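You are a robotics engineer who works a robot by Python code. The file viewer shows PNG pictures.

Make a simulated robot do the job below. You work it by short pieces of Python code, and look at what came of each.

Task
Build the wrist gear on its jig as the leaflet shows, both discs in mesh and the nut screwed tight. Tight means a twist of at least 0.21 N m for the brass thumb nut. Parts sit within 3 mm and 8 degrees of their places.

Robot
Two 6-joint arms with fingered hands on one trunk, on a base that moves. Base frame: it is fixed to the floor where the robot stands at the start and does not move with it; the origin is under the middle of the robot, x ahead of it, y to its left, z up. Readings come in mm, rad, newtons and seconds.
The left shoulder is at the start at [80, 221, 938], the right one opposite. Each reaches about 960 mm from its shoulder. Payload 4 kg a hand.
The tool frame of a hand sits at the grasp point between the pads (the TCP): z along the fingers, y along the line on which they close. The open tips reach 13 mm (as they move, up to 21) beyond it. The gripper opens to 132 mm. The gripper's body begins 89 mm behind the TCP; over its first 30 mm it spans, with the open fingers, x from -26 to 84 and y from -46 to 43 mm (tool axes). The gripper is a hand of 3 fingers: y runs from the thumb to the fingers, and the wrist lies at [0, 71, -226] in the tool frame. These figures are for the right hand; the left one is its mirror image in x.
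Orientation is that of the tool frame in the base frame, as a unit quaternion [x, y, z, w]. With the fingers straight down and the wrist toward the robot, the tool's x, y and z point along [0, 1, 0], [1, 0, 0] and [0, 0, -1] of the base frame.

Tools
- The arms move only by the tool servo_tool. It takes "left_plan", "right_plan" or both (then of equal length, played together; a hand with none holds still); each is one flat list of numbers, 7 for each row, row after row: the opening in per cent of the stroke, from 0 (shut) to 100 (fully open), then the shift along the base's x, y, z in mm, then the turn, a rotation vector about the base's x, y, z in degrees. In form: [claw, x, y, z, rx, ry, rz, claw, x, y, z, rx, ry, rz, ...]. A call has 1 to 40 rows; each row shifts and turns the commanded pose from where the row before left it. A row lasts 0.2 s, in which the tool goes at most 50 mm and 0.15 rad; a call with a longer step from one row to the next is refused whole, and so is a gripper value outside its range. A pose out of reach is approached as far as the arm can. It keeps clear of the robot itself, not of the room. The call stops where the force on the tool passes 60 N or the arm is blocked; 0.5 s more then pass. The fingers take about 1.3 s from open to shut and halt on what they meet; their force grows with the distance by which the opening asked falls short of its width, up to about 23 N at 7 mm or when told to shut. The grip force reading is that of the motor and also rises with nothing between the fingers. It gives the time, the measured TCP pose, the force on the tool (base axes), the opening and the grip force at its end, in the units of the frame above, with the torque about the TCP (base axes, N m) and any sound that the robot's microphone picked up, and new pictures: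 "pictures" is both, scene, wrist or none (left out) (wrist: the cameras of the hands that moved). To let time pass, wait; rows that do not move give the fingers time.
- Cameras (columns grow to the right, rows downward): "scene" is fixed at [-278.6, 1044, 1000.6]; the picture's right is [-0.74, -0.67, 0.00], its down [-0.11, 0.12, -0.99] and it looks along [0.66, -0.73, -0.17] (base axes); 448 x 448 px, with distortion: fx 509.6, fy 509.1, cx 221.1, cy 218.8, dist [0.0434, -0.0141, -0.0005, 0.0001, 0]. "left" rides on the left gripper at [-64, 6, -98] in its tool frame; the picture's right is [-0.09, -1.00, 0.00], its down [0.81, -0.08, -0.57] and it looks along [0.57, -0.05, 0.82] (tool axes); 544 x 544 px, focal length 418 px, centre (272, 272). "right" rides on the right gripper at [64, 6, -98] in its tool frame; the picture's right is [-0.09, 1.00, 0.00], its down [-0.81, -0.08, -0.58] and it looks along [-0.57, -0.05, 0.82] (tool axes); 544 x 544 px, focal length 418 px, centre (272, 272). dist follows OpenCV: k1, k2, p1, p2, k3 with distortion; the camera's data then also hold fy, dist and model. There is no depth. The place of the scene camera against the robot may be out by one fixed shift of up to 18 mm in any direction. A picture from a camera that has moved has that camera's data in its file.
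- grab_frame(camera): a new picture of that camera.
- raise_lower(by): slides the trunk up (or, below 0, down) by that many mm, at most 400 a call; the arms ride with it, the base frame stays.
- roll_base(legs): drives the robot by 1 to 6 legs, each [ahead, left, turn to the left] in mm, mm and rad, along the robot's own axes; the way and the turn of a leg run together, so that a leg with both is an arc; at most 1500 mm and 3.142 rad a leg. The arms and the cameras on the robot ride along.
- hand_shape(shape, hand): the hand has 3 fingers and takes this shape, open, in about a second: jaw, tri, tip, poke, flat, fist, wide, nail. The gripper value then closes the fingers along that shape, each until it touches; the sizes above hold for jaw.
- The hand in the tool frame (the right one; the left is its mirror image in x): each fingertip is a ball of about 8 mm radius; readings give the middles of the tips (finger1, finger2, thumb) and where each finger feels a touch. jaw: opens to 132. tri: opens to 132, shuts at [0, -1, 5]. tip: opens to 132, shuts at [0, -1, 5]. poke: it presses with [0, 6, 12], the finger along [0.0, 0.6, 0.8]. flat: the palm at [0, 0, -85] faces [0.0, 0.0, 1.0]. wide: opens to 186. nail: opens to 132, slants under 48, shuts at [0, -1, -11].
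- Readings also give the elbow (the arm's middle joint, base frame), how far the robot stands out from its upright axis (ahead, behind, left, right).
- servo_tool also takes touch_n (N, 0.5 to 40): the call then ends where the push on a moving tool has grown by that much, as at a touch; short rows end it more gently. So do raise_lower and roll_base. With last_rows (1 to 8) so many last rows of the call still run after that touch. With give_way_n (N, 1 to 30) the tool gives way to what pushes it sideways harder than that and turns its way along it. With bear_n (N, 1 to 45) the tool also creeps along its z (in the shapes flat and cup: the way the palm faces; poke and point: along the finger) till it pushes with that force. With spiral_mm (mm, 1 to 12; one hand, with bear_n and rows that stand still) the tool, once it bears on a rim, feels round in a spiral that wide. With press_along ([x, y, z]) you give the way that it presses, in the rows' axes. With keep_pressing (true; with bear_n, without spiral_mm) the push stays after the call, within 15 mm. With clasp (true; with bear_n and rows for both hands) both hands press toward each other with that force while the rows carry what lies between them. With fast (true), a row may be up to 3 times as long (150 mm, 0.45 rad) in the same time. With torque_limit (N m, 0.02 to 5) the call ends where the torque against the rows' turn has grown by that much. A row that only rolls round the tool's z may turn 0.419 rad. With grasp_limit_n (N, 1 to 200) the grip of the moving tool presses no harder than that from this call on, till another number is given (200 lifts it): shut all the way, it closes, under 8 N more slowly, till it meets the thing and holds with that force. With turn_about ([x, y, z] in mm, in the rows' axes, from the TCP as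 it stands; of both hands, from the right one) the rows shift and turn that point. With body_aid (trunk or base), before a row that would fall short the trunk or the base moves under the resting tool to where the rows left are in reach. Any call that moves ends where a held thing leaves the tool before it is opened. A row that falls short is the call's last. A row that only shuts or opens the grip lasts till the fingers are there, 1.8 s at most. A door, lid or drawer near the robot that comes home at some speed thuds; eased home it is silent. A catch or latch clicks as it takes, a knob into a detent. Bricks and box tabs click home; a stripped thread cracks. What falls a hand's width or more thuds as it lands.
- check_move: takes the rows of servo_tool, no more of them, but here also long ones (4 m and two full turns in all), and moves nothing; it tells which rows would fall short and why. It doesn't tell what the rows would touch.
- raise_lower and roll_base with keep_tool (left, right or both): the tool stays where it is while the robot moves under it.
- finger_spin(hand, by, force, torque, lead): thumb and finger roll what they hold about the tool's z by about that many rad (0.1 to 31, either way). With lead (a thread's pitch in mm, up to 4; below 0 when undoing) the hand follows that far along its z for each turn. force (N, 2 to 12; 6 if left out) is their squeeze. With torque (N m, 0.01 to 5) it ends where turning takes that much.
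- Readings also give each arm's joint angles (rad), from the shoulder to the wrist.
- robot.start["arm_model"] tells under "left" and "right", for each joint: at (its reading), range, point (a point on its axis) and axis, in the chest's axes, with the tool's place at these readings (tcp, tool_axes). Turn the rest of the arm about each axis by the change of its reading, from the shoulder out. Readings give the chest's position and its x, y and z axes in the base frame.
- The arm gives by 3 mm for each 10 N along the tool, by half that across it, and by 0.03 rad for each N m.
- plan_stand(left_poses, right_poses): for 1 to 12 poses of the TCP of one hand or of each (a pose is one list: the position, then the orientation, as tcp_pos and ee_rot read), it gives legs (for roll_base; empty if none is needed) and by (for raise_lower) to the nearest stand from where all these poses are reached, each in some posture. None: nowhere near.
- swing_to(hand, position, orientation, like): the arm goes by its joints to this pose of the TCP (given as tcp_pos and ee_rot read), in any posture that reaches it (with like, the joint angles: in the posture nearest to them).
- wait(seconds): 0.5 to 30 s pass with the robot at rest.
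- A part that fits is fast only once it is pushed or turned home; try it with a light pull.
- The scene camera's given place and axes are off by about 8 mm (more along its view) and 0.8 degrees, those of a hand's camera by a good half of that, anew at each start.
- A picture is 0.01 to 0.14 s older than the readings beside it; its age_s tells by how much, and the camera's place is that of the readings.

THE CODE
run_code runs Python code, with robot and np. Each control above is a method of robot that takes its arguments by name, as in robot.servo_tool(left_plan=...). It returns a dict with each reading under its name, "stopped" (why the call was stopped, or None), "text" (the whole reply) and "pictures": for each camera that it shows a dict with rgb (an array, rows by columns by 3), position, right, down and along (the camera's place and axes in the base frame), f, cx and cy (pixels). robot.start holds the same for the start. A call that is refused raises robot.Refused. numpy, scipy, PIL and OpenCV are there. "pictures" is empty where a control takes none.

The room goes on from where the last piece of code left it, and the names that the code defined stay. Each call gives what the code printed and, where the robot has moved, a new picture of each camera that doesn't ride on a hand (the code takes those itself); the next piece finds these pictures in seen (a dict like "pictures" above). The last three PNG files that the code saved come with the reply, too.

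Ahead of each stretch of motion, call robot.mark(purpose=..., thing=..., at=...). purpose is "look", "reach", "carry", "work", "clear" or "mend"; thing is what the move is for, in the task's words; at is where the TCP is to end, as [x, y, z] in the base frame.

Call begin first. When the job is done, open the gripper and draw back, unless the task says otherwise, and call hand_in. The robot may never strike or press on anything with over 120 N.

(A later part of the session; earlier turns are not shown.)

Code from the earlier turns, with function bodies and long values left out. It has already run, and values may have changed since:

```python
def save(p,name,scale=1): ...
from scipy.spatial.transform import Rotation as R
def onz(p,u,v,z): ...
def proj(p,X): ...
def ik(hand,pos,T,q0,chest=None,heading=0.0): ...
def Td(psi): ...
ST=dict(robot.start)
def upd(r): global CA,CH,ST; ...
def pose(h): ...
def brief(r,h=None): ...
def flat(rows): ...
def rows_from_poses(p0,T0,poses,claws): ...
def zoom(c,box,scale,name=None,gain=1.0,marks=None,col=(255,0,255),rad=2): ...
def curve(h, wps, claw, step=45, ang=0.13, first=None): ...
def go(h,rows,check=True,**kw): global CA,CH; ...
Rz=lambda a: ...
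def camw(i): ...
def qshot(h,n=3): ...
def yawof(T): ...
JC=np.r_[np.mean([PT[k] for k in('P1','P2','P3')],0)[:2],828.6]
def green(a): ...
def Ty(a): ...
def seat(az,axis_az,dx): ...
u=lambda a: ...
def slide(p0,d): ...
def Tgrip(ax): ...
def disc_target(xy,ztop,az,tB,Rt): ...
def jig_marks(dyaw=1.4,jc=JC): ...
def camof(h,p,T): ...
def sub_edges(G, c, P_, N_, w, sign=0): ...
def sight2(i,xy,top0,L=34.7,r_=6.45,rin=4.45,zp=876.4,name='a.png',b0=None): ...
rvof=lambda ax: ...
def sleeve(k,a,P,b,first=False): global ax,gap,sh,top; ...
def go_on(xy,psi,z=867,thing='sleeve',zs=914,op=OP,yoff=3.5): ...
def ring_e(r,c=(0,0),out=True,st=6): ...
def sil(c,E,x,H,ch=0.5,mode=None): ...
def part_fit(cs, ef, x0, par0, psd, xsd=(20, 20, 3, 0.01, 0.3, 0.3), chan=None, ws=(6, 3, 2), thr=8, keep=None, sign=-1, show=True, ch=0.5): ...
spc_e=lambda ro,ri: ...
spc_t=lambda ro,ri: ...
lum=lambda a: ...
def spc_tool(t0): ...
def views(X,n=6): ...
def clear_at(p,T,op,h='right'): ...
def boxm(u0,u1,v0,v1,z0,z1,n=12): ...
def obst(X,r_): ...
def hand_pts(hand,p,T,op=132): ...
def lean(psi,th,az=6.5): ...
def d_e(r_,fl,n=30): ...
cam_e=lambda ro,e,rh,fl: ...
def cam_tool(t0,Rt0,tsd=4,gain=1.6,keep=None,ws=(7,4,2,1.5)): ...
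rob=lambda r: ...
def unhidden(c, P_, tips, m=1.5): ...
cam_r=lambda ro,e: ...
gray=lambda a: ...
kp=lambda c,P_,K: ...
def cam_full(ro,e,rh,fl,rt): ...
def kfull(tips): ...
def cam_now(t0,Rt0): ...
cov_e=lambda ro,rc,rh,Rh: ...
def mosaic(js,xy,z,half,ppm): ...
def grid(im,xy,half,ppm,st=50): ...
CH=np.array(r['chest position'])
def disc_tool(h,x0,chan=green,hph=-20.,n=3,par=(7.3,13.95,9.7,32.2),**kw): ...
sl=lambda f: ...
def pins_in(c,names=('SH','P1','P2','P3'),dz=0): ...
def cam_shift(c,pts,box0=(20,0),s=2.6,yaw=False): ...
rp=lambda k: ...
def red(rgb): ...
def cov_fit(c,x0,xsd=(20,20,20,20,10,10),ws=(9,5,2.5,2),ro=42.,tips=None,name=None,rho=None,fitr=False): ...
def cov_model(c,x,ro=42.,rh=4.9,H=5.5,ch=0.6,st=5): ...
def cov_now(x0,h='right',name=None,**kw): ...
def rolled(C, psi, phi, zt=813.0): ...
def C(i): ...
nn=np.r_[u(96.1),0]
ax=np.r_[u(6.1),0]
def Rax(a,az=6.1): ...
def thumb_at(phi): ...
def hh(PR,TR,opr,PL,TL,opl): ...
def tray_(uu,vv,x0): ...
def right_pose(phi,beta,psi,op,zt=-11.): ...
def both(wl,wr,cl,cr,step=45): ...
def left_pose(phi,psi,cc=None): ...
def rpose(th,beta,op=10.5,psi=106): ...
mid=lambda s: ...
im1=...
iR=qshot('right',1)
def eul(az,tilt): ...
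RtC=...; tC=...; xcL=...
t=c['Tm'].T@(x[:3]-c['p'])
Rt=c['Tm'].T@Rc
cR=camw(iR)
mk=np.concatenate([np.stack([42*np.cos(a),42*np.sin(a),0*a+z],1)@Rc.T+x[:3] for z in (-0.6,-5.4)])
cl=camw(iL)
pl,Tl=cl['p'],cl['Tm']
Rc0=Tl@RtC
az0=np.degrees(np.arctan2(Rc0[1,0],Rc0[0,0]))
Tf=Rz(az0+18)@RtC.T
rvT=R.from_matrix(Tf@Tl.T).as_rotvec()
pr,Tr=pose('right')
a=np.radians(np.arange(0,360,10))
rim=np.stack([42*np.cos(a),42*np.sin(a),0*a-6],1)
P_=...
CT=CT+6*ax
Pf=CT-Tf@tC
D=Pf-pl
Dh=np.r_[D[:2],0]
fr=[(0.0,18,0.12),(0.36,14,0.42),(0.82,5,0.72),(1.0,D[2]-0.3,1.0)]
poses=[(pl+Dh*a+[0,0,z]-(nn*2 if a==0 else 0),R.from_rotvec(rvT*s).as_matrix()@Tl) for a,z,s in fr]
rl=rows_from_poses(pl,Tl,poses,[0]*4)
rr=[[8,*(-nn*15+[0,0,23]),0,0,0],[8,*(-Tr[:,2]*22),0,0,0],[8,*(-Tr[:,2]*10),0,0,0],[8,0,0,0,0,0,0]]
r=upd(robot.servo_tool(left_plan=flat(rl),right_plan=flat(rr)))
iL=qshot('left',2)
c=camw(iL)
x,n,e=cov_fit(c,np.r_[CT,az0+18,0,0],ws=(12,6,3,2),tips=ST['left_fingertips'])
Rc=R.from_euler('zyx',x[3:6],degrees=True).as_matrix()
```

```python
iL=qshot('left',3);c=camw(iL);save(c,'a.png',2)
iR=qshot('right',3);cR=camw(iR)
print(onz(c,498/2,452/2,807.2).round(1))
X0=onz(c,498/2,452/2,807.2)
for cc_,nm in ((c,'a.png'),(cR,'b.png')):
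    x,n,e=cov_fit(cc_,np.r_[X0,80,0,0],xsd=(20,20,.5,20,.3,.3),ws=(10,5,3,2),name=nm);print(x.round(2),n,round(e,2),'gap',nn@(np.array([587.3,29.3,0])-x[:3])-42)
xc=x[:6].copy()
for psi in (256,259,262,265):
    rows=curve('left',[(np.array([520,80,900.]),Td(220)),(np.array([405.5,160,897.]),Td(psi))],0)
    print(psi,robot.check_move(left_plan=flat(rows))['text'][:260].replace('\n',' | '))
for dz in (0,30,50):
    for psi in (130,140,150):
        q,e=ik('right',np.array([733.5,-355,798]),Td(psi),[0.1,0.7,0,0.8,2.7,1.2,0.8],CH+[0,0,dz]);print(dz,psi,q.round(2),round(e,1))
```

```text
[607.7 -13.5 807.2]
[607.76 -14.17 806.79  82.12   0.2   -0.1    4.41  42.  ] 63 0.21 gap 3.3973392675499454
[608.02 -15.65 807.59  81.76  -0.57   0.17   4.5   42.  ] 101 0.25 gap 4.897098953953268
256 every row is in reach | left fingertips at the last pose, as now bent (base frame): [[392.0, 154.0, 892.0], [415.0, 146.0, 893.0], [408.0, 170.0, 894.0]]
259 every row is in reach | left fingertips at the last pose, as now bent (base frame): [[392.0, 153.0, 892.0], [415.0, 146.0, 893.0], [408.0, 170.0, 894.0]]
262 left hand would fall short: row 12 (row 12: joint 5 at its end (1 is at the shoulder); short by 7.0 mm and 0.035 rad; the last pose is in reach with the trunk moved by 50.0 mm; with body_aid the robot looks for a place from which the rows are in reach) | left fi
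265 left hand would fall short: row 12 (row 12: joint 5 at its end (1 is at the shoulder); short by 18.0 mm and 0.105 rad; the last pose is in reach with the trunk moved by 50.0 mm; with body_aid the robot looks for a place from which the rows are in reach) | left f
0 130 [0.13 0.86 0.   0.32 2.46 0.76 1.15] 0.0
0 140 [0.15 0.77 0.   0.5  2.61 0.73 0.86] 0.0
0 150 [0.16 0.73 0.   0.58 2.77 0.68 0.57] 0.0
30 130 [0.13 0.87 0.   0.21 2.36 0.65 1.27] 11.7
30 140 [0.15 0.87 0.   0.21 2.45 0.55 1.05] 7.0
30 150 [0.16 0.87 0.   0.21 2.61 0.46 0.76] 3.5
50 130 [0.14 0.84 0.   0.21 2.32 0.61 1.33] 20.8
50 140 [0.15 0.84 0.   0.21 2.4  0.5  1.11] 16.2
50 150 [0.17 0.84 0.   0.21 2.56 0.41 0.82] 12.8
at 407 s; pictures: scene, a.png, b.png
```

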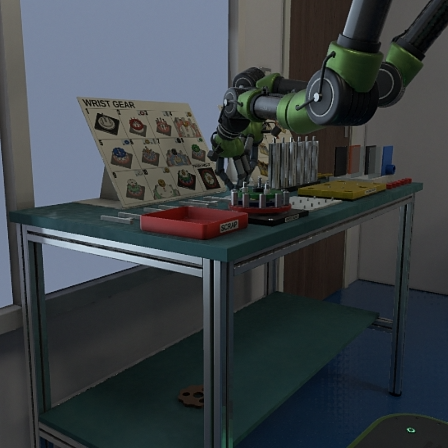

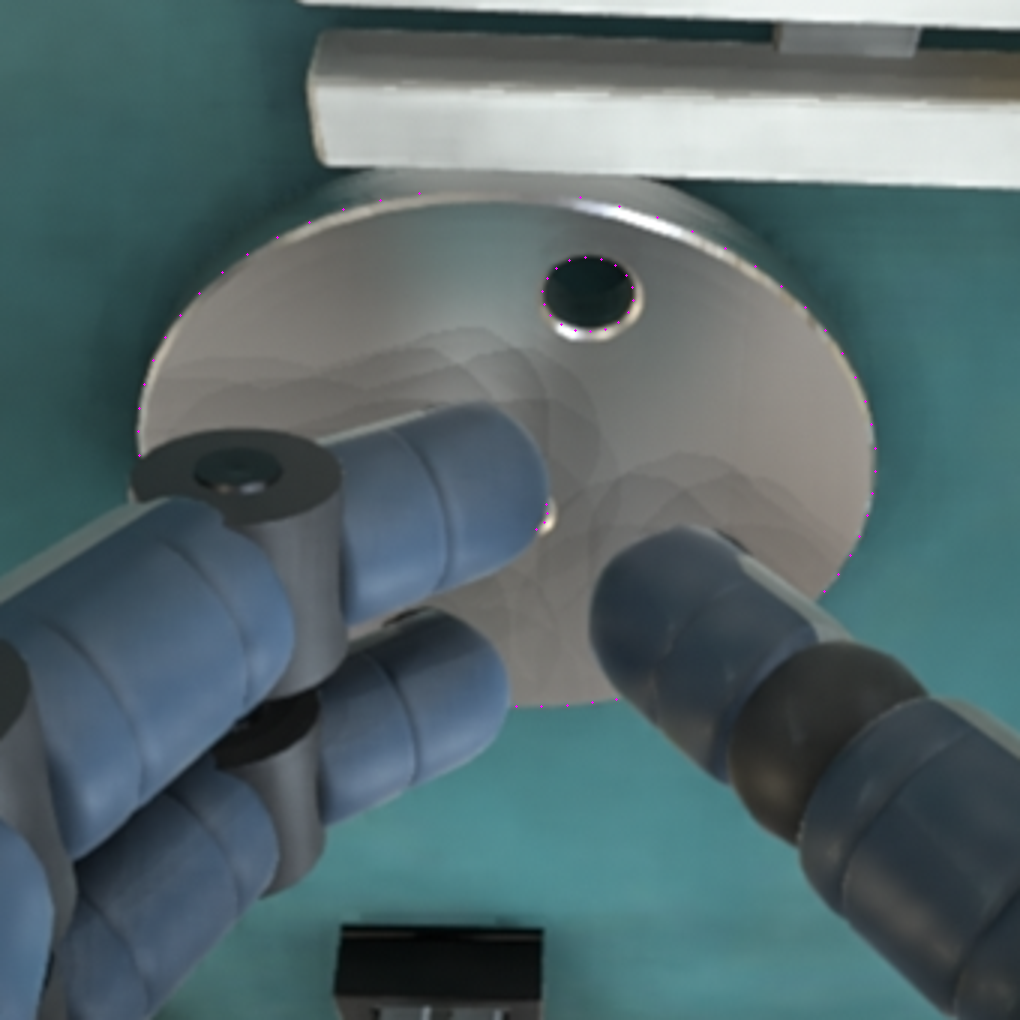

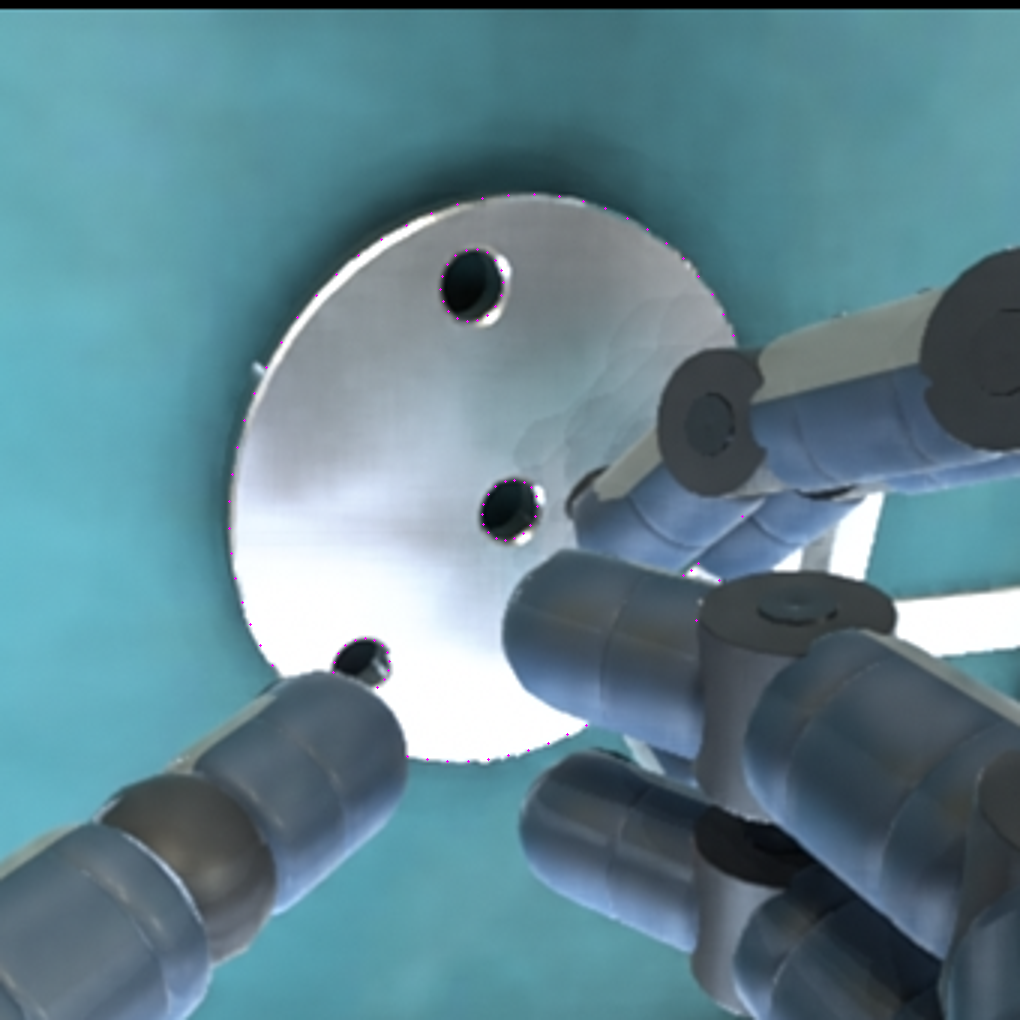

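```python
PHI=27.5;GAP=3.3
def left_goal(flat_top,phi,psi=180.):
    f_=np.radians(phi);Rm=Rax(-phi)
    top=flat_top+nn*(42*(1-np.cos(f_))-0.2)+[0,0,41.4*np.sin(f_)+6*np.cos(f_)-6]
    return top-1.5*Rm[:,2],Rm@Td(psi),top
cl=camw(iL);cR=camw(iR)
flatL=np.array([607.76,-14.17,806.9])+nn*2.6;flatR=np.array([608.02,-15.65,807.4])
PL,TL,topL=left_goal(flatL,PHI);print(PL.round(1),[(PL+TL@np.array(t)).round(1) for t in ((-12,48,5.3),(12,48,5.3),(0,-50,4))])
Tr=cR['Tm'];pr=cR['p'];tho=Tr@np.array([0,-13.9,4.2])
TH=lambda al,h:flatR+nn*al+ax*(-2.5)+[0,0,h]-tho
pts=[pr+(TH(-53,8)-pr)*k+[0,0,d] for k,d in ((0.45,3),(0.85,2))]+[TH(-53,8),TH(-50,3.6),TH(GAP-47.5,2.2),TH(GAP-44,-0.8),TH(GAP-39.85,-2.7)]
rr=rows_from_poses(pr,Tr,[(p_,Tr) for p_ in pts],[8]*7)
rvL=R.from_matrix(TL@cl['Tm'].T).as_rotvec()
ks=[(0,0.1),(0,0.25),(0.05,0.45),(0.2,0.65),(0.55,0.85),(0.85,1),(1,1)]
rl=rows_from_poses(cl['p'],cl['Tm'],[(cl['p']+(PL-cl['p'])*a,R.from_rotvec(rvL*s).as_matrix()@cl['Tm']) for a,s in ks],[74]*7)
print(np.round(rr,1));print(np.round(rl,1))
print(robot.check_move(left_plan=flat(rl),right_plan=flat(rr))['text'])
Pend=TH(GAP-46.6+9.5,4+41.5)
print(hh(Pend,Tr,10,PL,TL,99),hh(pr,Tr,10,cl['p'],cl['Tm'],99),clear_at(TH(-53,8),Tr,10),clear_at(PL,TL,99,'left'))
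```

```text
[607.1  -7.8 824. ] [array([559.5,  -0.1, 811.4]), array([559.3, -21.4, 822.5]), array([657.2,  -9. , 822.9])]
[[  8.   -3.2  -3.4 -19.2   0.    0.    0. ]
 [  8.   -2.9  -3.  -20.7   0.    0.    0. ]
 [  8.   -1.1  -1.1  -9.4   0.    0.    0. ]
 [  8.   -0.3   3.   -4.4   0.    0.    0. ]
 [  8.   -0.6   5.8  -1.4   0.    0.    0. ]
 [  8.   -0.4   3.5  -3.    0.    0.    0. ]
 [  8.   -0.4   4.1  -1.9   0.    0.    0. ]]
[[74.   0.   0.   0.  -0.9 -0.2 -0.3]
 [74.   0.   0.   0.  -1.4 -0.4 -0.5]
 [74.  -0.2 -0.5 -0.6 -1.8 -0.5 -0.6]
 [74.  -0.5 -1.5 -1.8 -1.8 -0.5 -0.6]
 [74.  -1.2 -3.4 -4.1 -1.8 -0.5 -0.6]
 [74.  -1.1 -2.9 -3.5 -1.4 -0.4 -0.5]
 [74.  -0.5 -1.5 -1.8  0.   0.   0. ]]
every row is in reach
left fingertips at the last pose, as now bent (base frame): [[600.0, -1.0, 814.0], [597.0, -22.0, 826.0], [619.0, -11.0, 822.0]]
right fingertips at the last pose, as now bent (base frame): [[590.0, -30.0, 813.0], [614.0, -23.0, 813.0], [609.0, -51.0, 804.0]]
(6, (7, 12)) (12, (7, 12)) {'leaf': (109, 1), 'chip': (213, 8), 'rack': (8, 12)} {'leaf': (49, 5), 'chip': (285, 2), 'rack': (127, 0)}
at 407 s; pictures: scene
```

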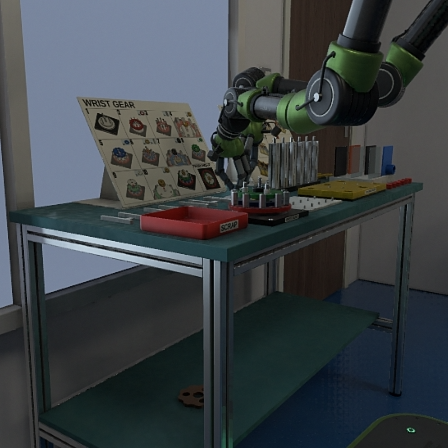

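```python
def THp(al,h,db):
    T_=Rax(db,16)@Tr;return flatR+nn*al+ax*(-2.5)+[0,0,h]-T_@np.array([0,-13.9,4.2]),T_
th0=pr+tho;a0=nn@(th0-flatR);h0=th0[2]-flatR[2]
A_=THp(-53,8.5,-4)
ps=[(pr+(A_[0]-pr)*0.45+[0,0,3],Rax(-2,16)@Tr),(pr+(A_[0]-pr)*0.85+[0,0,2],Rax(-4,16)@Tr),A_,THp(-50,3.9,-3.5),THp(GAP-47.5,2.3,-1.5),THp(GAP-44,-0.8,0),THp(GAP-39.85,-2.7,0)]
rr=rows_from_poses(pr,Tr,ps,[8]*7);print([clear_at(p_,T_,10)['rack'][0] for p_,T_ in ps],hh(*ps[0],10,cl['p'],cl['Tm'],60),hh(*ps[1],10,cl['p'],cl['Tm'],99))
robot.mark(purpose='mend',thing='steel cover',at=[float(v) for v in PL.round(1)])
r=upd(robot.servo_tool(left_plan=flat(rl),right_plan=flat(rr)));brief(r);print(ST['right_fingertips'],r.get('right_touch'),ST['left_fingertips'],r.get('left_touch'))
iL=qshot('left');iR=qshot('right')
for j,nm in ((iL,'a.png'),(iR,'b.png')):
    c=camw(j);x,n,e=cov_fit(c,np.r_[607.5,-12,807,82,0,0],xsd=(20,20,20,20,.3,.3));print(x.round(2),n,e,c['p'].round(1));save(c,nm,2)
    if j==iL: xL=x
cR=camw(iR);th=cR['p']+cR['Tm']@np.array([0,-13.9,4.2]);print('thumb',th.round(1),'along',nn@(th-x[:3]),'side',ax@(th-x[:3]),'over top',th[2]-x[2])
```

```text
[19, 17, 16, 18, 20, 20, 24] (22, (7, 12)) (25, (3, 0))
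t 409.9 stopped None
  left pos [607.1  -8.7 825.6] yaw 180.4 z [ 0.05  -0.458 -0.888] F [0.4, -0.5, -0.2] M [0.02, 0.0, 0.02] open 98.4 gf 0.2 q [-0.27  0.22  0.    1.4   0.22 -0.77 -2.78]
  right pos [607.9 -47.  820.1] yaw 105.9 z [-0.098  0.348 -0.932] F [-1.4, -12.5, 16.6] M [-0.33, 0.01, -0.04] open 10.1 gf 0.1 q [-0.29  0.49  0.    1.09  2.81  1.59  1.58]
[[11.7, 13.3, 4.5], [-12.7, 13.0, 4.5], [-0.1, -13.3, 4.1]] [None, None, [0.5, -13.3, 12.1]] [[-11.7, 57.5, 4.6], [12.2, 57.1, 4.5], [0.7, -57.7, 4.4]] None
[606.86 -11.9  807.71  82.25   0.    -0.1    4.42  42.  ] 124 0.542493453116272 [606.7  -8.9 825.7]
[608.41 -11.9  806.8   82.22  -0.31   0.65   4.49  42.  ] 89 0.24676039191885624 [607.9 -47.3 819.3]
thumb [611.  -58.3 810.4] along -46.4111637892968 side -2.3054614435086815 over top 3.565720053452651
at 410 s; pictures: scene, a.png, b.png
```

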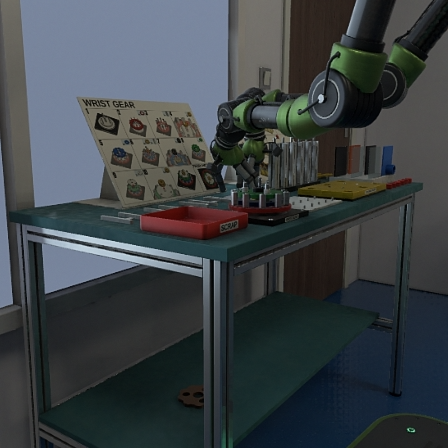

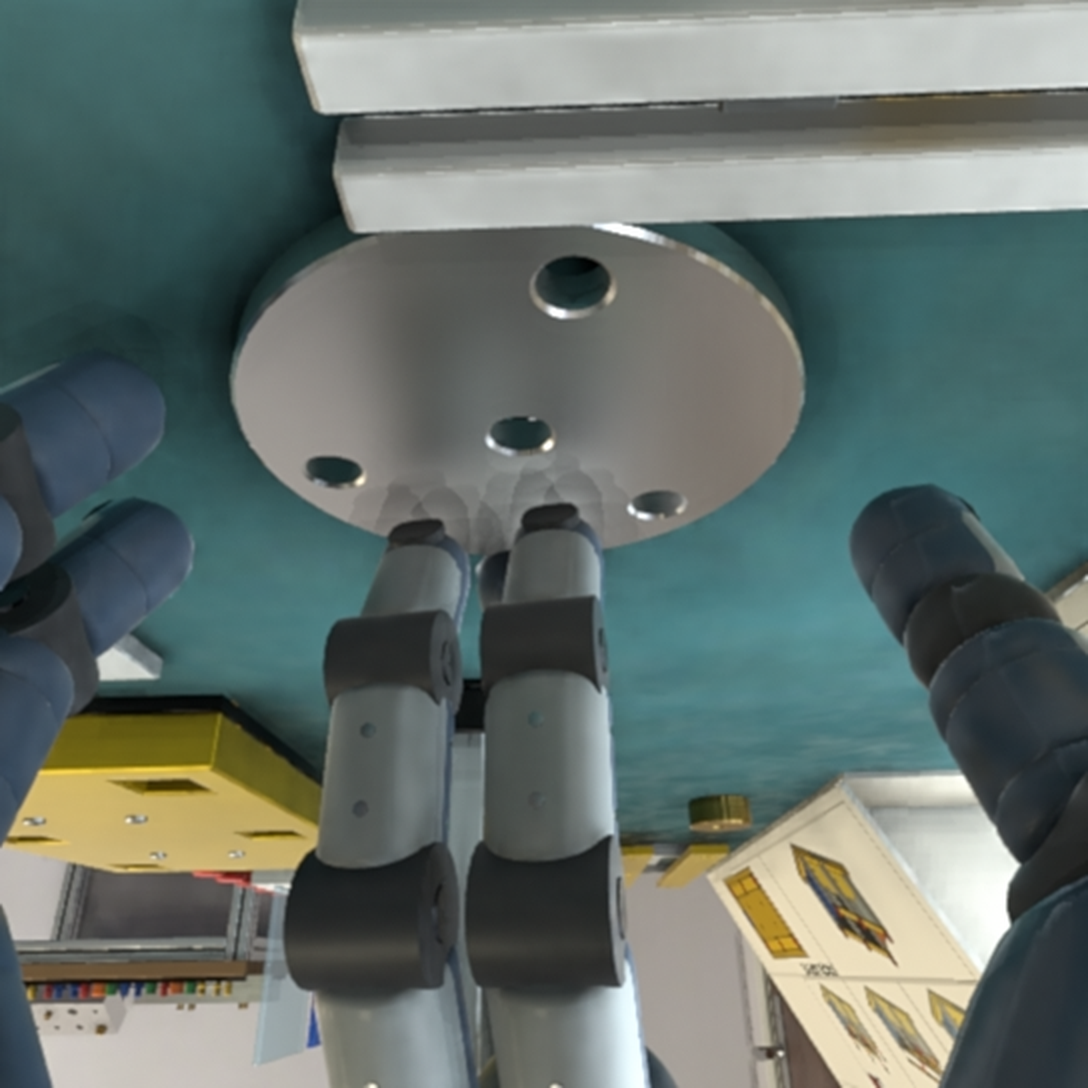

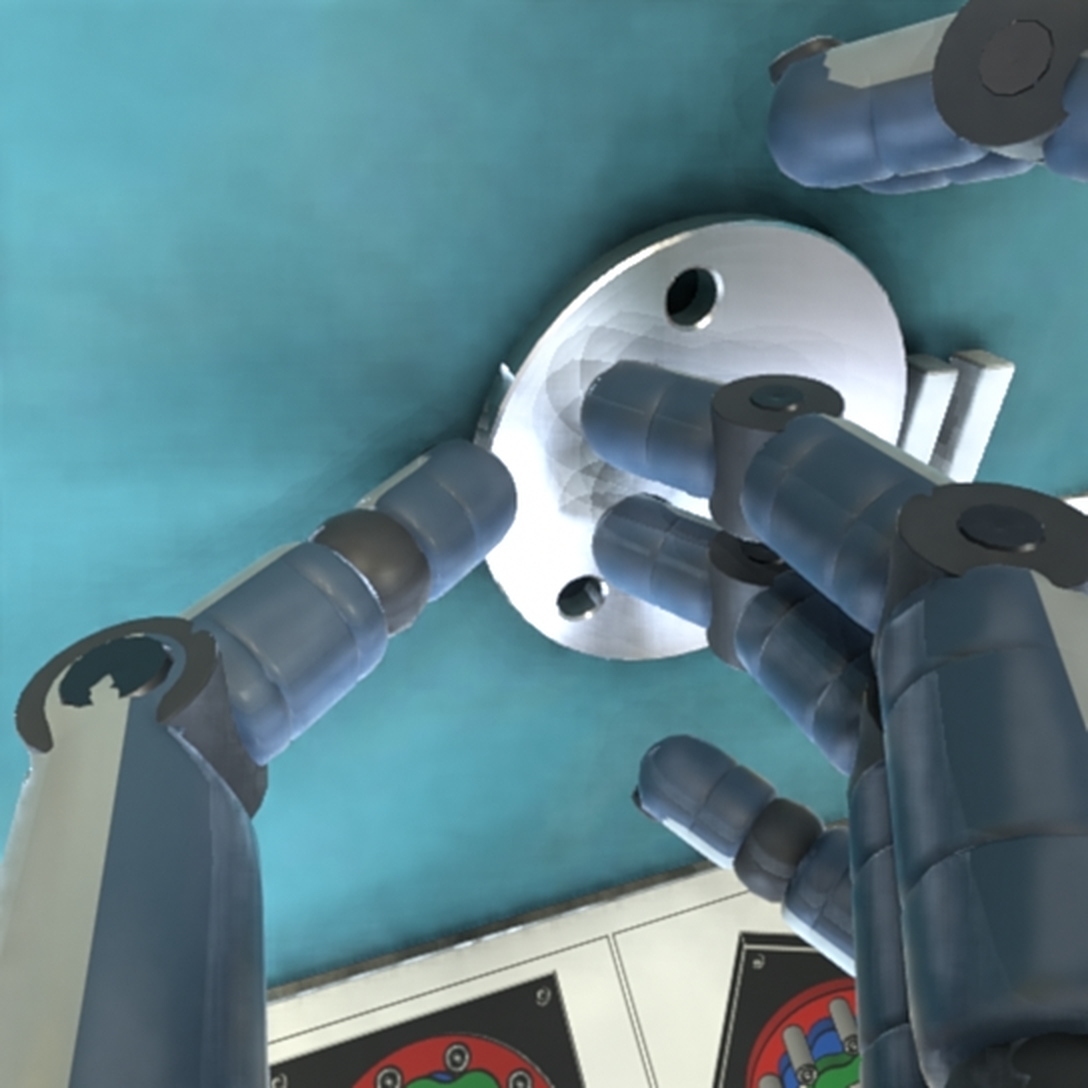

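```python
cl=camw(iL);PL,TL,topL=left_goal(np.r_[xL[:2],807.5],PHI);dL=PL-cl['p'];rvl=np.degrees(R.from_matrix(TL@cl['Tm'].T).as_rotvec());print(dL.round(1),rvl.round(2))
a16=np.r_[u(16),0]
rr=[[8,*(nn*1.0+[0,0,5.5]),*(0.7*a16)],[8,*(nn*0.3+[0,0,10]),0,0,0],[8,*(nn*1.5+[0,0,10]),*(-0.3*a16)],[8,*(nn*2.7+[0,0,9.5]),*(-0.3*a16)],[8,*(nn*5.0+[0,0,11.6]),*(-0.3*a16)]]
rl=[[74,*dL,*rvl]]+[[74,0,0,0,0,0,0]]*4
chk=robot.check_move(left_plan=flat(rl),right_plan=flat(rr))['text'];print(chk[:120]);assert chk.startswith('every')
TIPS=np.array([(-12,47,5.0),(12,47,5.0),(0,-48,4.0)])
def grip_state(x0,n=1,name=None,tips=None,ws=(14,7,3,2)):
    j=qshot('left',n);c=camw(j);x,k,e=cov_fit(c,x0,ws=ws,tips=tips,name=name);Rc=R.from_euler('zyx',x[3:6],degrees=True).as_matrix()
    t=c['Tm'].T@(x[:3]-c['p']);Rt=c['Tm'].T@Rc;hs=((TIPS-t)@Rt)[:,2]
    print('shot',j,'cover',x[:6].round(2),k,round(e,2),'tilt %.1f'%np.degrees(np.arccos(Rc[2,2])),'in tool',t.round(2),Rt[:,2].round(3),'tips over top',hs.round(1))
    return c,x[:6],Rc,t,Rt,hs,k,e
robot.mark(purpose='mend',thing='steel cover',at=[607,-37,862])
r1=upd(robot.servo_tool(left_plan=flat(rl),right_plan=flat(rr)))
Fn=-float(nn@np.array(r1['right_contact_force']));tch=r1.get('right_touch')
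okk=r1['stopped'] is None and Fn>4 and tch is not None and tch[2] is not None
brief(r1);print(Fn,tch,okk)
if okk:
    c,x,Rc,t,Rt,hs,k,e=grip_state(np.r_[topL,eul(82.2,PHI-0.5)])
    rows=[[0,0,0,0,0,0,0]]
    if k>70 and e<0.8 and (hs.max()>-4.3 or hs.min()<-8.3):
        zt=-Rc[:,2];v=np.cross(c['Tm'][:,2],zt);Td_=R.from_rotvec(v).as_matrix()@c['Tm']@R.from_rotvec([np.radians(0.6),0,0]).as_matrix()
        Pd=x[:3]+1.6*zt;low=(Pd+Td_@TIPS[0])[2]-801.6
        if low<9.6: Pd=Pd-zt*(9.6-low)
        d=Pd-c['p'];rv=np.degrees(R.from_matrix(Td_@c['Tm'].T).as_rotvec());print('adjust',d.round(1),rv.round(1),'low finger',low)
        if np.linalg.norm(d)<8 and np.linalg.norm(rv)<8: rows=[[74,*d,*rv],[74,0,0,0,0,0,0]]+rows
    r=upd(robot.servo_tool(left_plan=flat(rows),grasp_limit_n=10))
    brief(r);print(r.get('left_touch'),r['left_fingertips'],r.get('right_touch'))
    c,x,Rc,t,Rt,hs,k,e=grip_state(x,2,'a.png',tips=ST['left_fingertips'])
iR=qshot('right',1);save(camw(iR),'b.png',2)
```

```text
[-0.3  0.9 -1.1] [-0.06  0.19  0.31]
every row is in reach
left fingertips at the last pose, as now bent (base frame): [[550.0, 0.0, 811.0], [550.0, -22.0, 8
t 411.5 stopped None
  left pos [606.4  -6.7 823.5] yaw 180.9 z [ 0.052 -0.457 -0.888] F [0.4, 0.1, -0.2] M [0.01, -0.01, 0.0] open 98.4 gf 0.1 q [-0.28  0.21  0.    1.41  0.21 -0.77 -2.77]
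  right pos [606.4 -34.6 861.2] yaw 105.7 z [-0.097  0.348 -0.933] F [2.1, -10.7, 5.1] M [-0.22, -0.1, -0.07] open 11.9 gf 0.0 q [-0.31  0.49  0.    1.22  2.81  1.71  1.57]
10.862570552031379 [None, None, [-5.4, -17.3, 14.1]] True
shot 210 cover [606.69  -6.94 824.84  82.68  -1.51 -27.7 ] 122 0.44 tilt 27.7 in tool [ 0.34  0.1  -1.3 ] [-0.008 -0.026 -1.   ] tips over top [-7.4 -7.6 -4.1]
adjust [-0.1 -0.5 -0.1] [-0.5  0.8 -0.4] low finger 10.045009052863747
t 413.7 stopped None
  left pos [607.5  -7.9 821.2] yaw 180.4 z [ 0.038 -0.467 -0.884] F [-0.7, -0.1, 0.3] M [0.01, 0.0, 0.0] open 77.2 gf 9.7 q [-0.27  0.22  0.    1.4   0.24 -0.78 -2.79]
  right pos [607.6 -36.9 862.2] yaw 105.7 z [-0.095  0.346 -0.933] F [3.0, -11.5, 6.0] M [-0.22, -0.11, -0.06] open 9.9 gf 0.0 q [-0.31  0.49  0.    1.22  2.8   1.71  1.56]
[[-11.0, 40.1, 3.5], [9.8, 40.4, 2.9], [-0.9, -41.7, 4.0]] [[-11.8, 46.1, 5.7], [11.8, 44.7, 5.1], [0.4, -47.8, 4.5]] [None, None, [-5.1, -16.0, 14.6]]
shot 211 cover [607.42  -6.88 825.13  82.98  -1.5  -28.5 ] 104 0.43 tilt 28.5 in tool [ 0.2  -0.28 -3.06] [-0.011 -0.011 -1.   ] tips over top [-8.5 -8.7 -6.5]
at 414 s; pictures: scene, a.png, b.png
```

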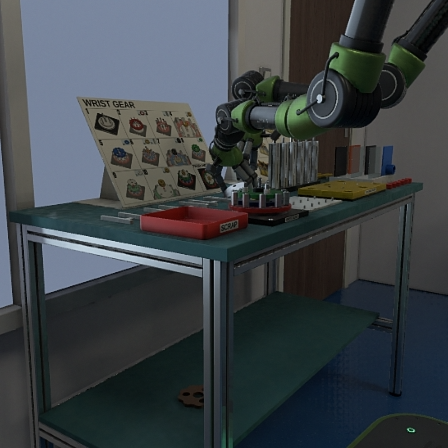

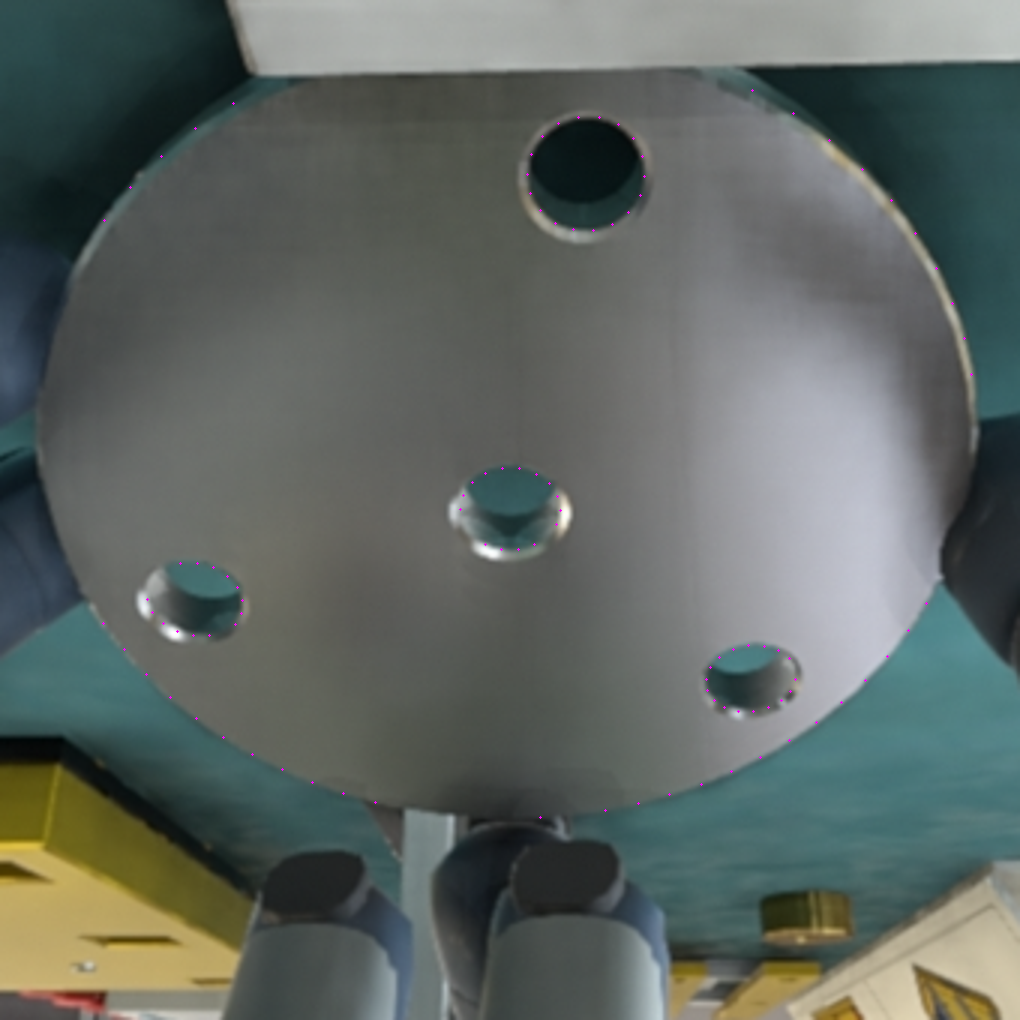

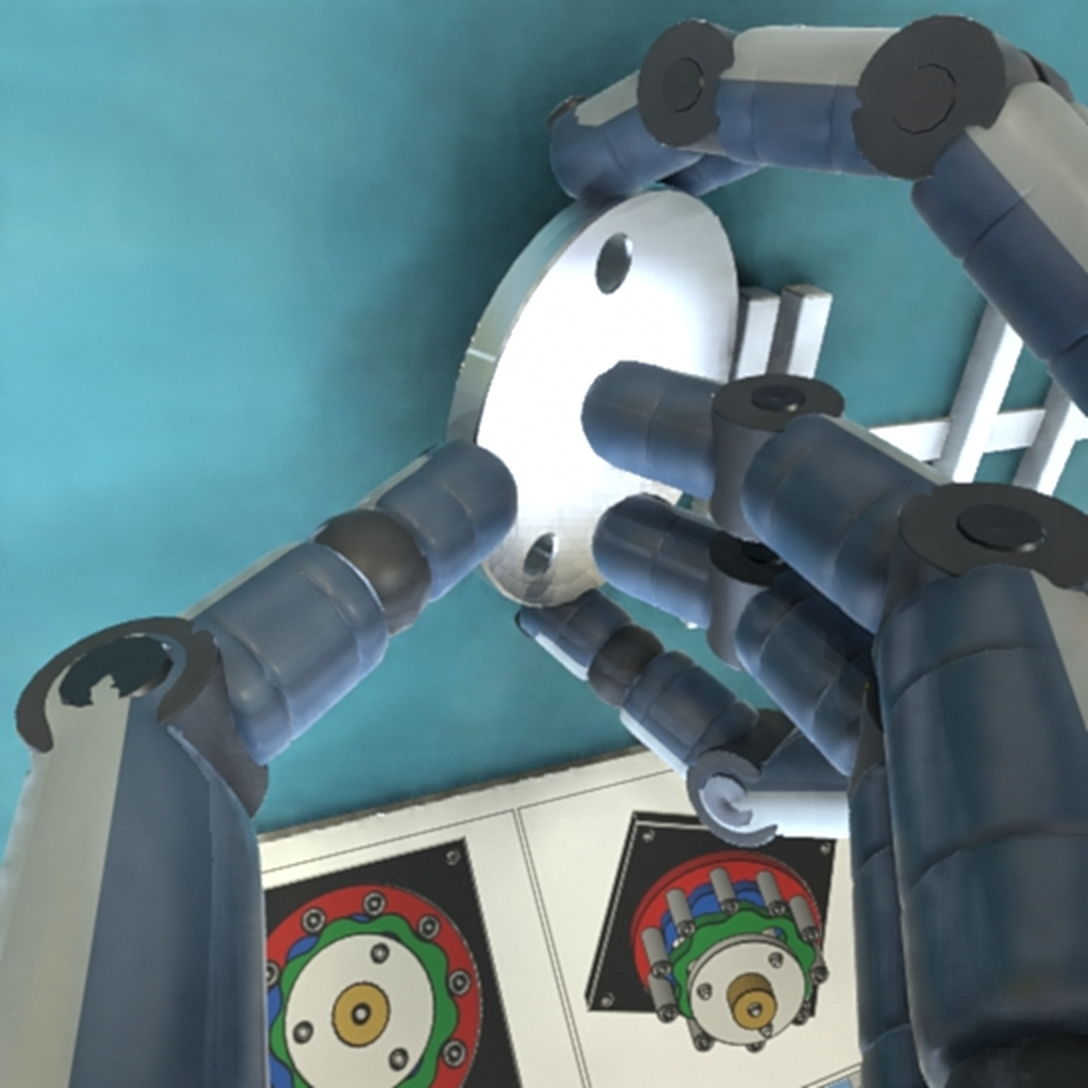

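```python
robot.mark(purpose='reach',thing='steel cover',at=[607.5,-7.9,821.2])
r=go('left',[[0,0,0,0,0,0,0]],check=False,grasp_limit_n=6)
c,x,Rc,t,Rt,hs,k,e=grip_state(x,2,None,tips=ST['left_fingertips'],ws=(5,3,2))
```

```text
t 414.5 stopped None
  left pos [607.6  -7.8 821.4] yaw 180.4 z [ 0.038 -0.467 -0.884] F [-1.3, -0.6, -0.1] M [0.01, -0.07, 0.01] open 77.9 gf 5.6 q [-0.27  0.22  0.    1.4   0.24 -0.78 -2.79]
   ['left_mean force: [-1.02, -0.39, -0.03]', 'left_touch: [[-11.1, 39.3, 3.8], [10.1, 40.4, 3.3], [-0.6, -42.3, 3.8]]', 'right_mean force: [3.01, -11.41, 5.85]', 'right_touch: [-, -, [-4.6, -14.5, 14.2]]']
shot 213 cover [607.39  -6.72 825.35  82.94  -1.61 -28.93] 103 0.41 tilt 29.0 in tool [ 0.17 -0.19 -3.11] [-0.019 -0.01  -1.   ] tips over top [-8.3 -8.8 -6.6]
at 415 s; pictures: scene
```

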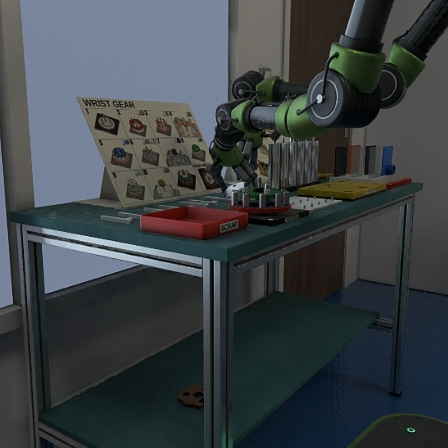

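```python
robot.mark(purpose='carry',thing='steel cover',at=[607.5,-6,840])
pr,Tr=pose('right')
rr=[[8,*(-nn*13+[0,0,8]),0,0,0],[8,*(-Tr[:,2]*20),0,0,0],[8,*(-Tr[:,2]*14),0,0,0],[8,0,0,0,0,0,0]]
rl=[[0,0,0,0,0,0,0],[0,*(-nn*0.8+[0,0,0.5]),0,0,0],[0,*(-nn*1+[0,0,8]),0,0,0],[0,*(nn*3+[0,0,9]),*(5*ax)]]
r=upd(robot.servo_tool(left_plan=flat(rl),right_plan=flat(rr)));brief(r);print(r.get('left_touch'),r['left_fingertips'])
p_,T_=pose('left');x0=np.r_[p_+T_@t,R.from_matrix(T_@Rt).as_euler('zyx',degrees=True)]
c,x,Rc,t,Rt,hs,k,e=grip_state(x0,2,'a.png',tips=ST['left_fingertips'],ws=(9,5,3,2))
```

```text
t 416.6 stopped None
  left pos [606.8  -7.6 842.1] yaw 180.3 z [ 0.028 -0.388 -0.921] F [-0.5, 0.4, -1.2] M [0.01, -0.01, 0.02] open 77.5 gf 6.0 q [-0.31  0.23  0.    1.46  0.1  -0.88 -2.72]
  right pos [609.4 -52.3 898.6] yaw 105.9 z [-0.103  0.354 -0.929] F [-0.5, -0.5, -0.3] M [0.01, -0.02, 0.0] open 10.6 gf 0.1 q [-0.28  0.49  0.    1.33  2.81  1.8   1.49]
[[-10.4, 39.5, 3.3], [9.8, 39.6, 1.6], [-1.7, -42.5, 5.1]] [[-11.8, 46.1, 5.7], [11.8, 44.7, 5.3], [0.4, -47.8, 4.5]]
shot 214 cover [607.19  -6.01 844.78  83.24  -0.21 -26.97] 106 0.44 tilt 27.0 in tool [-0.35 -0.26 -3.41] [-0.073 -0.024 -0.997] tips over top [ -8.7 -10.4  -6.3]
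at 417 s; pictures: scene, a.png
```

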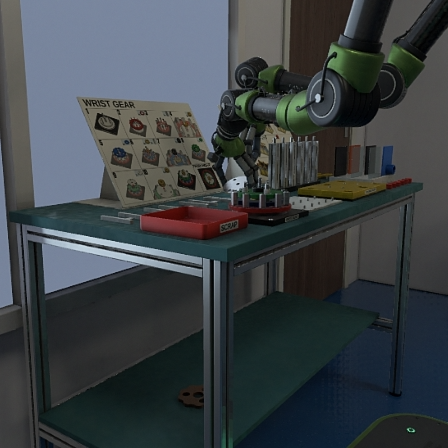

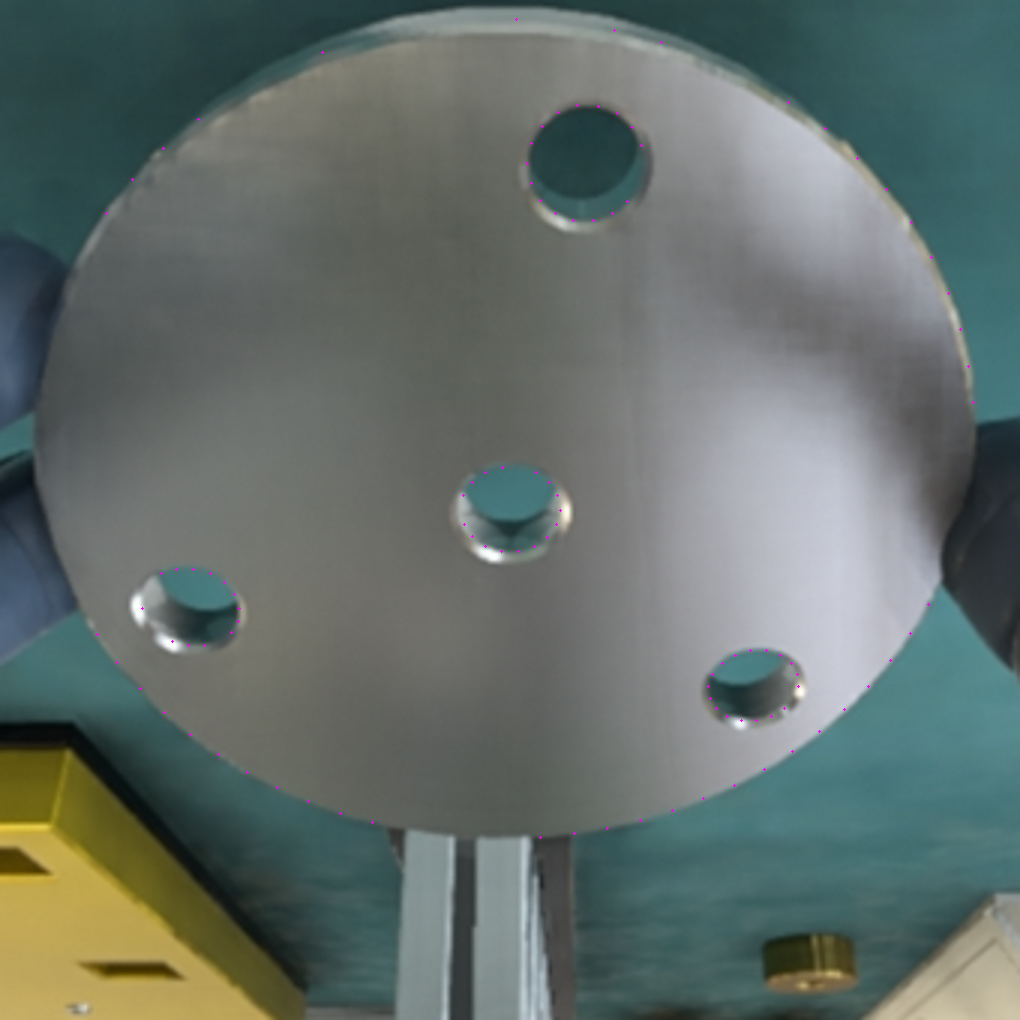

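```python
tC,RtC=t.copy(),Rt.copy()
def cov_target(top,az,t_,Rt_):
    T_=Rz(az)@Rt_.T;return np.array(top,float)-T_@t_,T_
Pf,Tf=cov_target([405.45,159.8,887.9+6+6],156.3,tC,RtC);print(Pf.round(1),yawof(Tf),Tf[:,2].round(3))
pl,Tl=c['p'],c['Tm']
def Tmid(sy,sp):
    # yaw share sy, levelling share sp
    Rc0=Tl@RtC;v=np.cross(Rc0[:,2],[0,0,1.]);v=v/np.linalg.norm(v)*np.arccos(Rc0[2,2]);T0=R.from_rotvec(v).as_matrix()@Tl
    dy=R.from_matrix(Tf@T0.T).as_rotvec()[2]
    return Rz(np.degrees(dy)*sy)@R.from_rotvec(v*sp).as_matrix()@Tl
D=Pf-pl
sched=[(0.06,0.17,0.05,0.14),(0.20,0.45,0.17,0.40),(0.39,0.78,0.35,0.66),(0.59,1.04,0.55,0.86),(0.78,1.14,0.75,0.97),(0.93,1.11,0.91,1),(1,1,1,1)]
poses=[(pl+np.r_[D[:2]*a,D[2]*z],Tmid(sy,sp)) for a,z,sy,sp in sched]
rl=rows_from_poses(pl,Tl,poses,[0]*7);print(np.round(rl,1))
pr,Tr=pose('right');PRs,TRs=np.array([618,-38,915.]),Td(140)
rvR=R.from_matrix(TRs@Tr.T).as_rotvec();ks=[0,0,0.05,0.25,0.55,0.85,1]
posR=[(pr+(PRs-pr)*s,R.from_rotvec(rvR*s).as_matrix()@Tr) for s in ks]
rr=rows_from_poses(pr,Tr,posR,[8]*7)
for (p_,T_),(p2,T2) in zip(poses,posR):
    tp=p_+TIPS@T_.T;print(p_.round(),hh(p2,T2,10,p_,T_,77),'tips z',(tp[:,2]-9).round(),'from jig',np.linalg.norm(tp[:,:2]-JC[:2],axis=1).round(),clear_at(p2,T2,10)['rack'])
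print(clear_at(PRs,TRs,132))
try: print(robot.check_move(left_plan=flat(rl),right_plan=flat(rr))['text'][:400])
except Exception as ex: print(ex)
print(ik('left',Pf,Tf,[-0.4,-0.09,0,2.06,-0.76,-1.96,-1.74],CH))
```

```text
[405.5 159.6 896.5] 252.56677509996396 [-0.062  0.045 -0.997]
[[  0.  -12.1  10.    9.3   3.8   0.2   3.6]
 [  0.  -14.1  11.7   7.7   3.5   0.5   4.4]
 [  0.  -14.1  11.7   7.7   3.5   0.5   4.4]
 [  0.  -19.1  15.9   9.    3.3   1.2   6.6]
 [  0.  -19.1  15.9   9.    3.3   1.2   6.6]
 [  0.  -20.2  16.7   7.1   2.3   1.5   7.3]
 [  0.  -20.2  16.7   7.1   2.3   1.5   7.3]
 [  0.  -19.1  15.9   2.7   1.    1.1   7.3]
 [  0.  -19.1  15.9   2.7   1.    1.1   7.3]
 [  0.  -15.1  12.5  -0.8   0.2   0.4   5.8]
 [  0.  -15.1  12.5  -0.8   0.2   0.4   5.8]
 [  0.  -14.1  11.7  -6.    0.   -0.    6.6]]
[595.   2. 851.] (16, (7, 12)) tips z [832. 840. 840.] from jig [207. 225. 284.] (31, 11)
[567.  26. 866.] (38, (6, 12)) tips z [849. 854. 855.] from jig [175. 196. 243.] (31, 11)
[528.  58. 884.] (73, (9, 14)) tips z [868. 870. 873.] from jig [135. 159. 185.] (34, 11)
[488.  91. 899.] (86, (16, 16)) tips z [884. 883. 887.] from jig [ 97. 121. 125.] (43, 8)
[450. 123. 904.] (81, (16, 16)) tips z [890. 888. 892.] from jig [68. 86. 72.] (57, 8)
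[420. 148. 902.] (75, (16, 16)) tips z [888. 886. 891.] from jig [52. 59. 47.] (72, 8)
[405. 160. 896.] (72, (16, 16)) tips z [882. 880. 885.] from jig [48. 48. 48.] (76, 13)
{'leaf': (95, 5), 'chip': (215, 5), 'rack': (74, 8)}
give rows for one hand, or as many for the one as for the other
(array([-0.40560517, -0.06367887,  0.        ,  2.02277737, -0.78806312,
       -1.97881505, -1.81475927]), np.float64(2.9556026194361258e-05))
at 417 s; pictures: none, as the robot has not moved
```

```python
def raw_rows(p0,T0,poses,claw):
    out=[]
    for p_,T_ in poses:
        out.append([claw,*(p_-p0),*np.degrees(R.from_matrix(T_@T0.T).as_rotvec())]);p0,T0=p_,T_
    return out
Pf,Tf=cov_target([405.45,159.8,887.9+6+6],154.3,tC,RtC);D=Pf-pl
sched=[(0.05,0.16,0.04,0.13),(0.17,0.41,0.15,0.36),(0.33,0.70,0.30,0.59),(0.50,0.96,0.47,0.78),(0.67,1.11,0.64,0.92),(0.82,1.14,0.80,0.99),(0.94,1.09,0.93,1),(1,1,1,1)]
poses=[(pl+np.r_[D[:2]*a,D[2]*z],Tmid(sy,sp)) for a,z,sy,sp in sched]
rl=raw_rows(pl,Tl,poses,0)
ks=[0,0,0.05,0.2,0.42,0.66,0.87,1];rr=raw_rows(pr,Tr,[(pr+(PRs-pr)*s,R.from_rotvec(rvR*s).as_matrix()@Tr) for s in ks],8)
print(np.round(rl,1))
chk=robot.check_move(left_plan=flat(rl),right_plan=flat(rr))['text'];print(chk[:300]);assert chk.startswith('every')
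robot.mark(purpose='carry',thing='steel cover',at=[float(v) for v in Pf.round(1)])
r=upd(robot.servo_tool(left_plan=flat(rl),right_plan=flat(rr),fast=True,grasp_limit_n=4.2));brief(r);print(r.get('left_touch'),r['left_fingertips'],[l for l in r['text'].split('\n') if 'heard' in l])
p_,T_=pose('left');x0=np.r_[p_+T_@t,R.from_matrix(T_@Rt).as_euler('zyx',degrees=True)]
c,x,Rc,t,Rt,hs,k,e=grip_state(x0,3,None,tips=ST['left_fingertips'],ws=(9,5,3,2));save(c,'a.png',2)
```

```text
[[  0.  -10.1   8.4   8.8   3.5   0.1   2.8]
 [  0.  -24.2  20.1  13.7   6.2   0.8   7.8]
 [  0.  -32.2  26.8  15.9   6.    1.8  10.6]
 [  0.  -34.3  28.4  14.2   4.5   2.4  12.1]
 [  0.  -34.3  28.4   8.2   2.9   2.4  12.1]
 [  0.  -30.2  25.1   1.6   1.2   1.5  11.4]
 [  0.  -24.2  20.1  -2.7   0.1   0.2   9.2]
 [  0.  -12.1  10.   -4.9   0.   -0.    5. ]]
every row is in reach
left fingertips at the last pose, as now bent (base frame): [[378.0, 121.0, 891.0], [401.0, 114.0, 889.0], [421.0, 205.0, 894.0]]
right fingertips at the last pose, as now bent (base frame): [[600.0, -41.0, 910.0], [616.0, -22.0, 910.0], [629.0, -49.0, 911.0]]
t 418.9 stopped None
  left pos [404.8 159.4 894.6] yaw 250.5 z [-0.057  0.046 -0.997] F [-1.0, -0.2, -1.3] M [-0.04, 0.0, 0.01] open 77.9 gf 4.1 q [-0.42 -0.07  0.    2.04 -0.79 -1.96 -1.83]
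  right pos [618.8 -39.6 915.6] yaw 140.3 z [-0.002 -0.001 -1.   ] F [-0.7, 0.2, 0.1] M [0.01, -0.01, 0.0] open 10.6 gf 0.1 q [-0.44  0.44  0.    1.43  2.52  1.53  1.05]
[[-10.2, 40.0, 2.2], [9.6, 40.1, 1.8], [-1.2, -41.9, 3.9]] [[-11.8, 46.1, 5.7], [11.8, 44.7, 5.3], [0.0, -49.9, 3.9]] []
shot 215 cover [405.   160.36 898.46 154.25  -0.67  -0.03] 108 0.39 tilt 0.7 in tool [-0.28 -0.51 -3.19] [-0.081 -0.021 -0.996] tips over top [ -8.2 -10.2  -6.2]
at 419 s; pictures: scene, a.png
```

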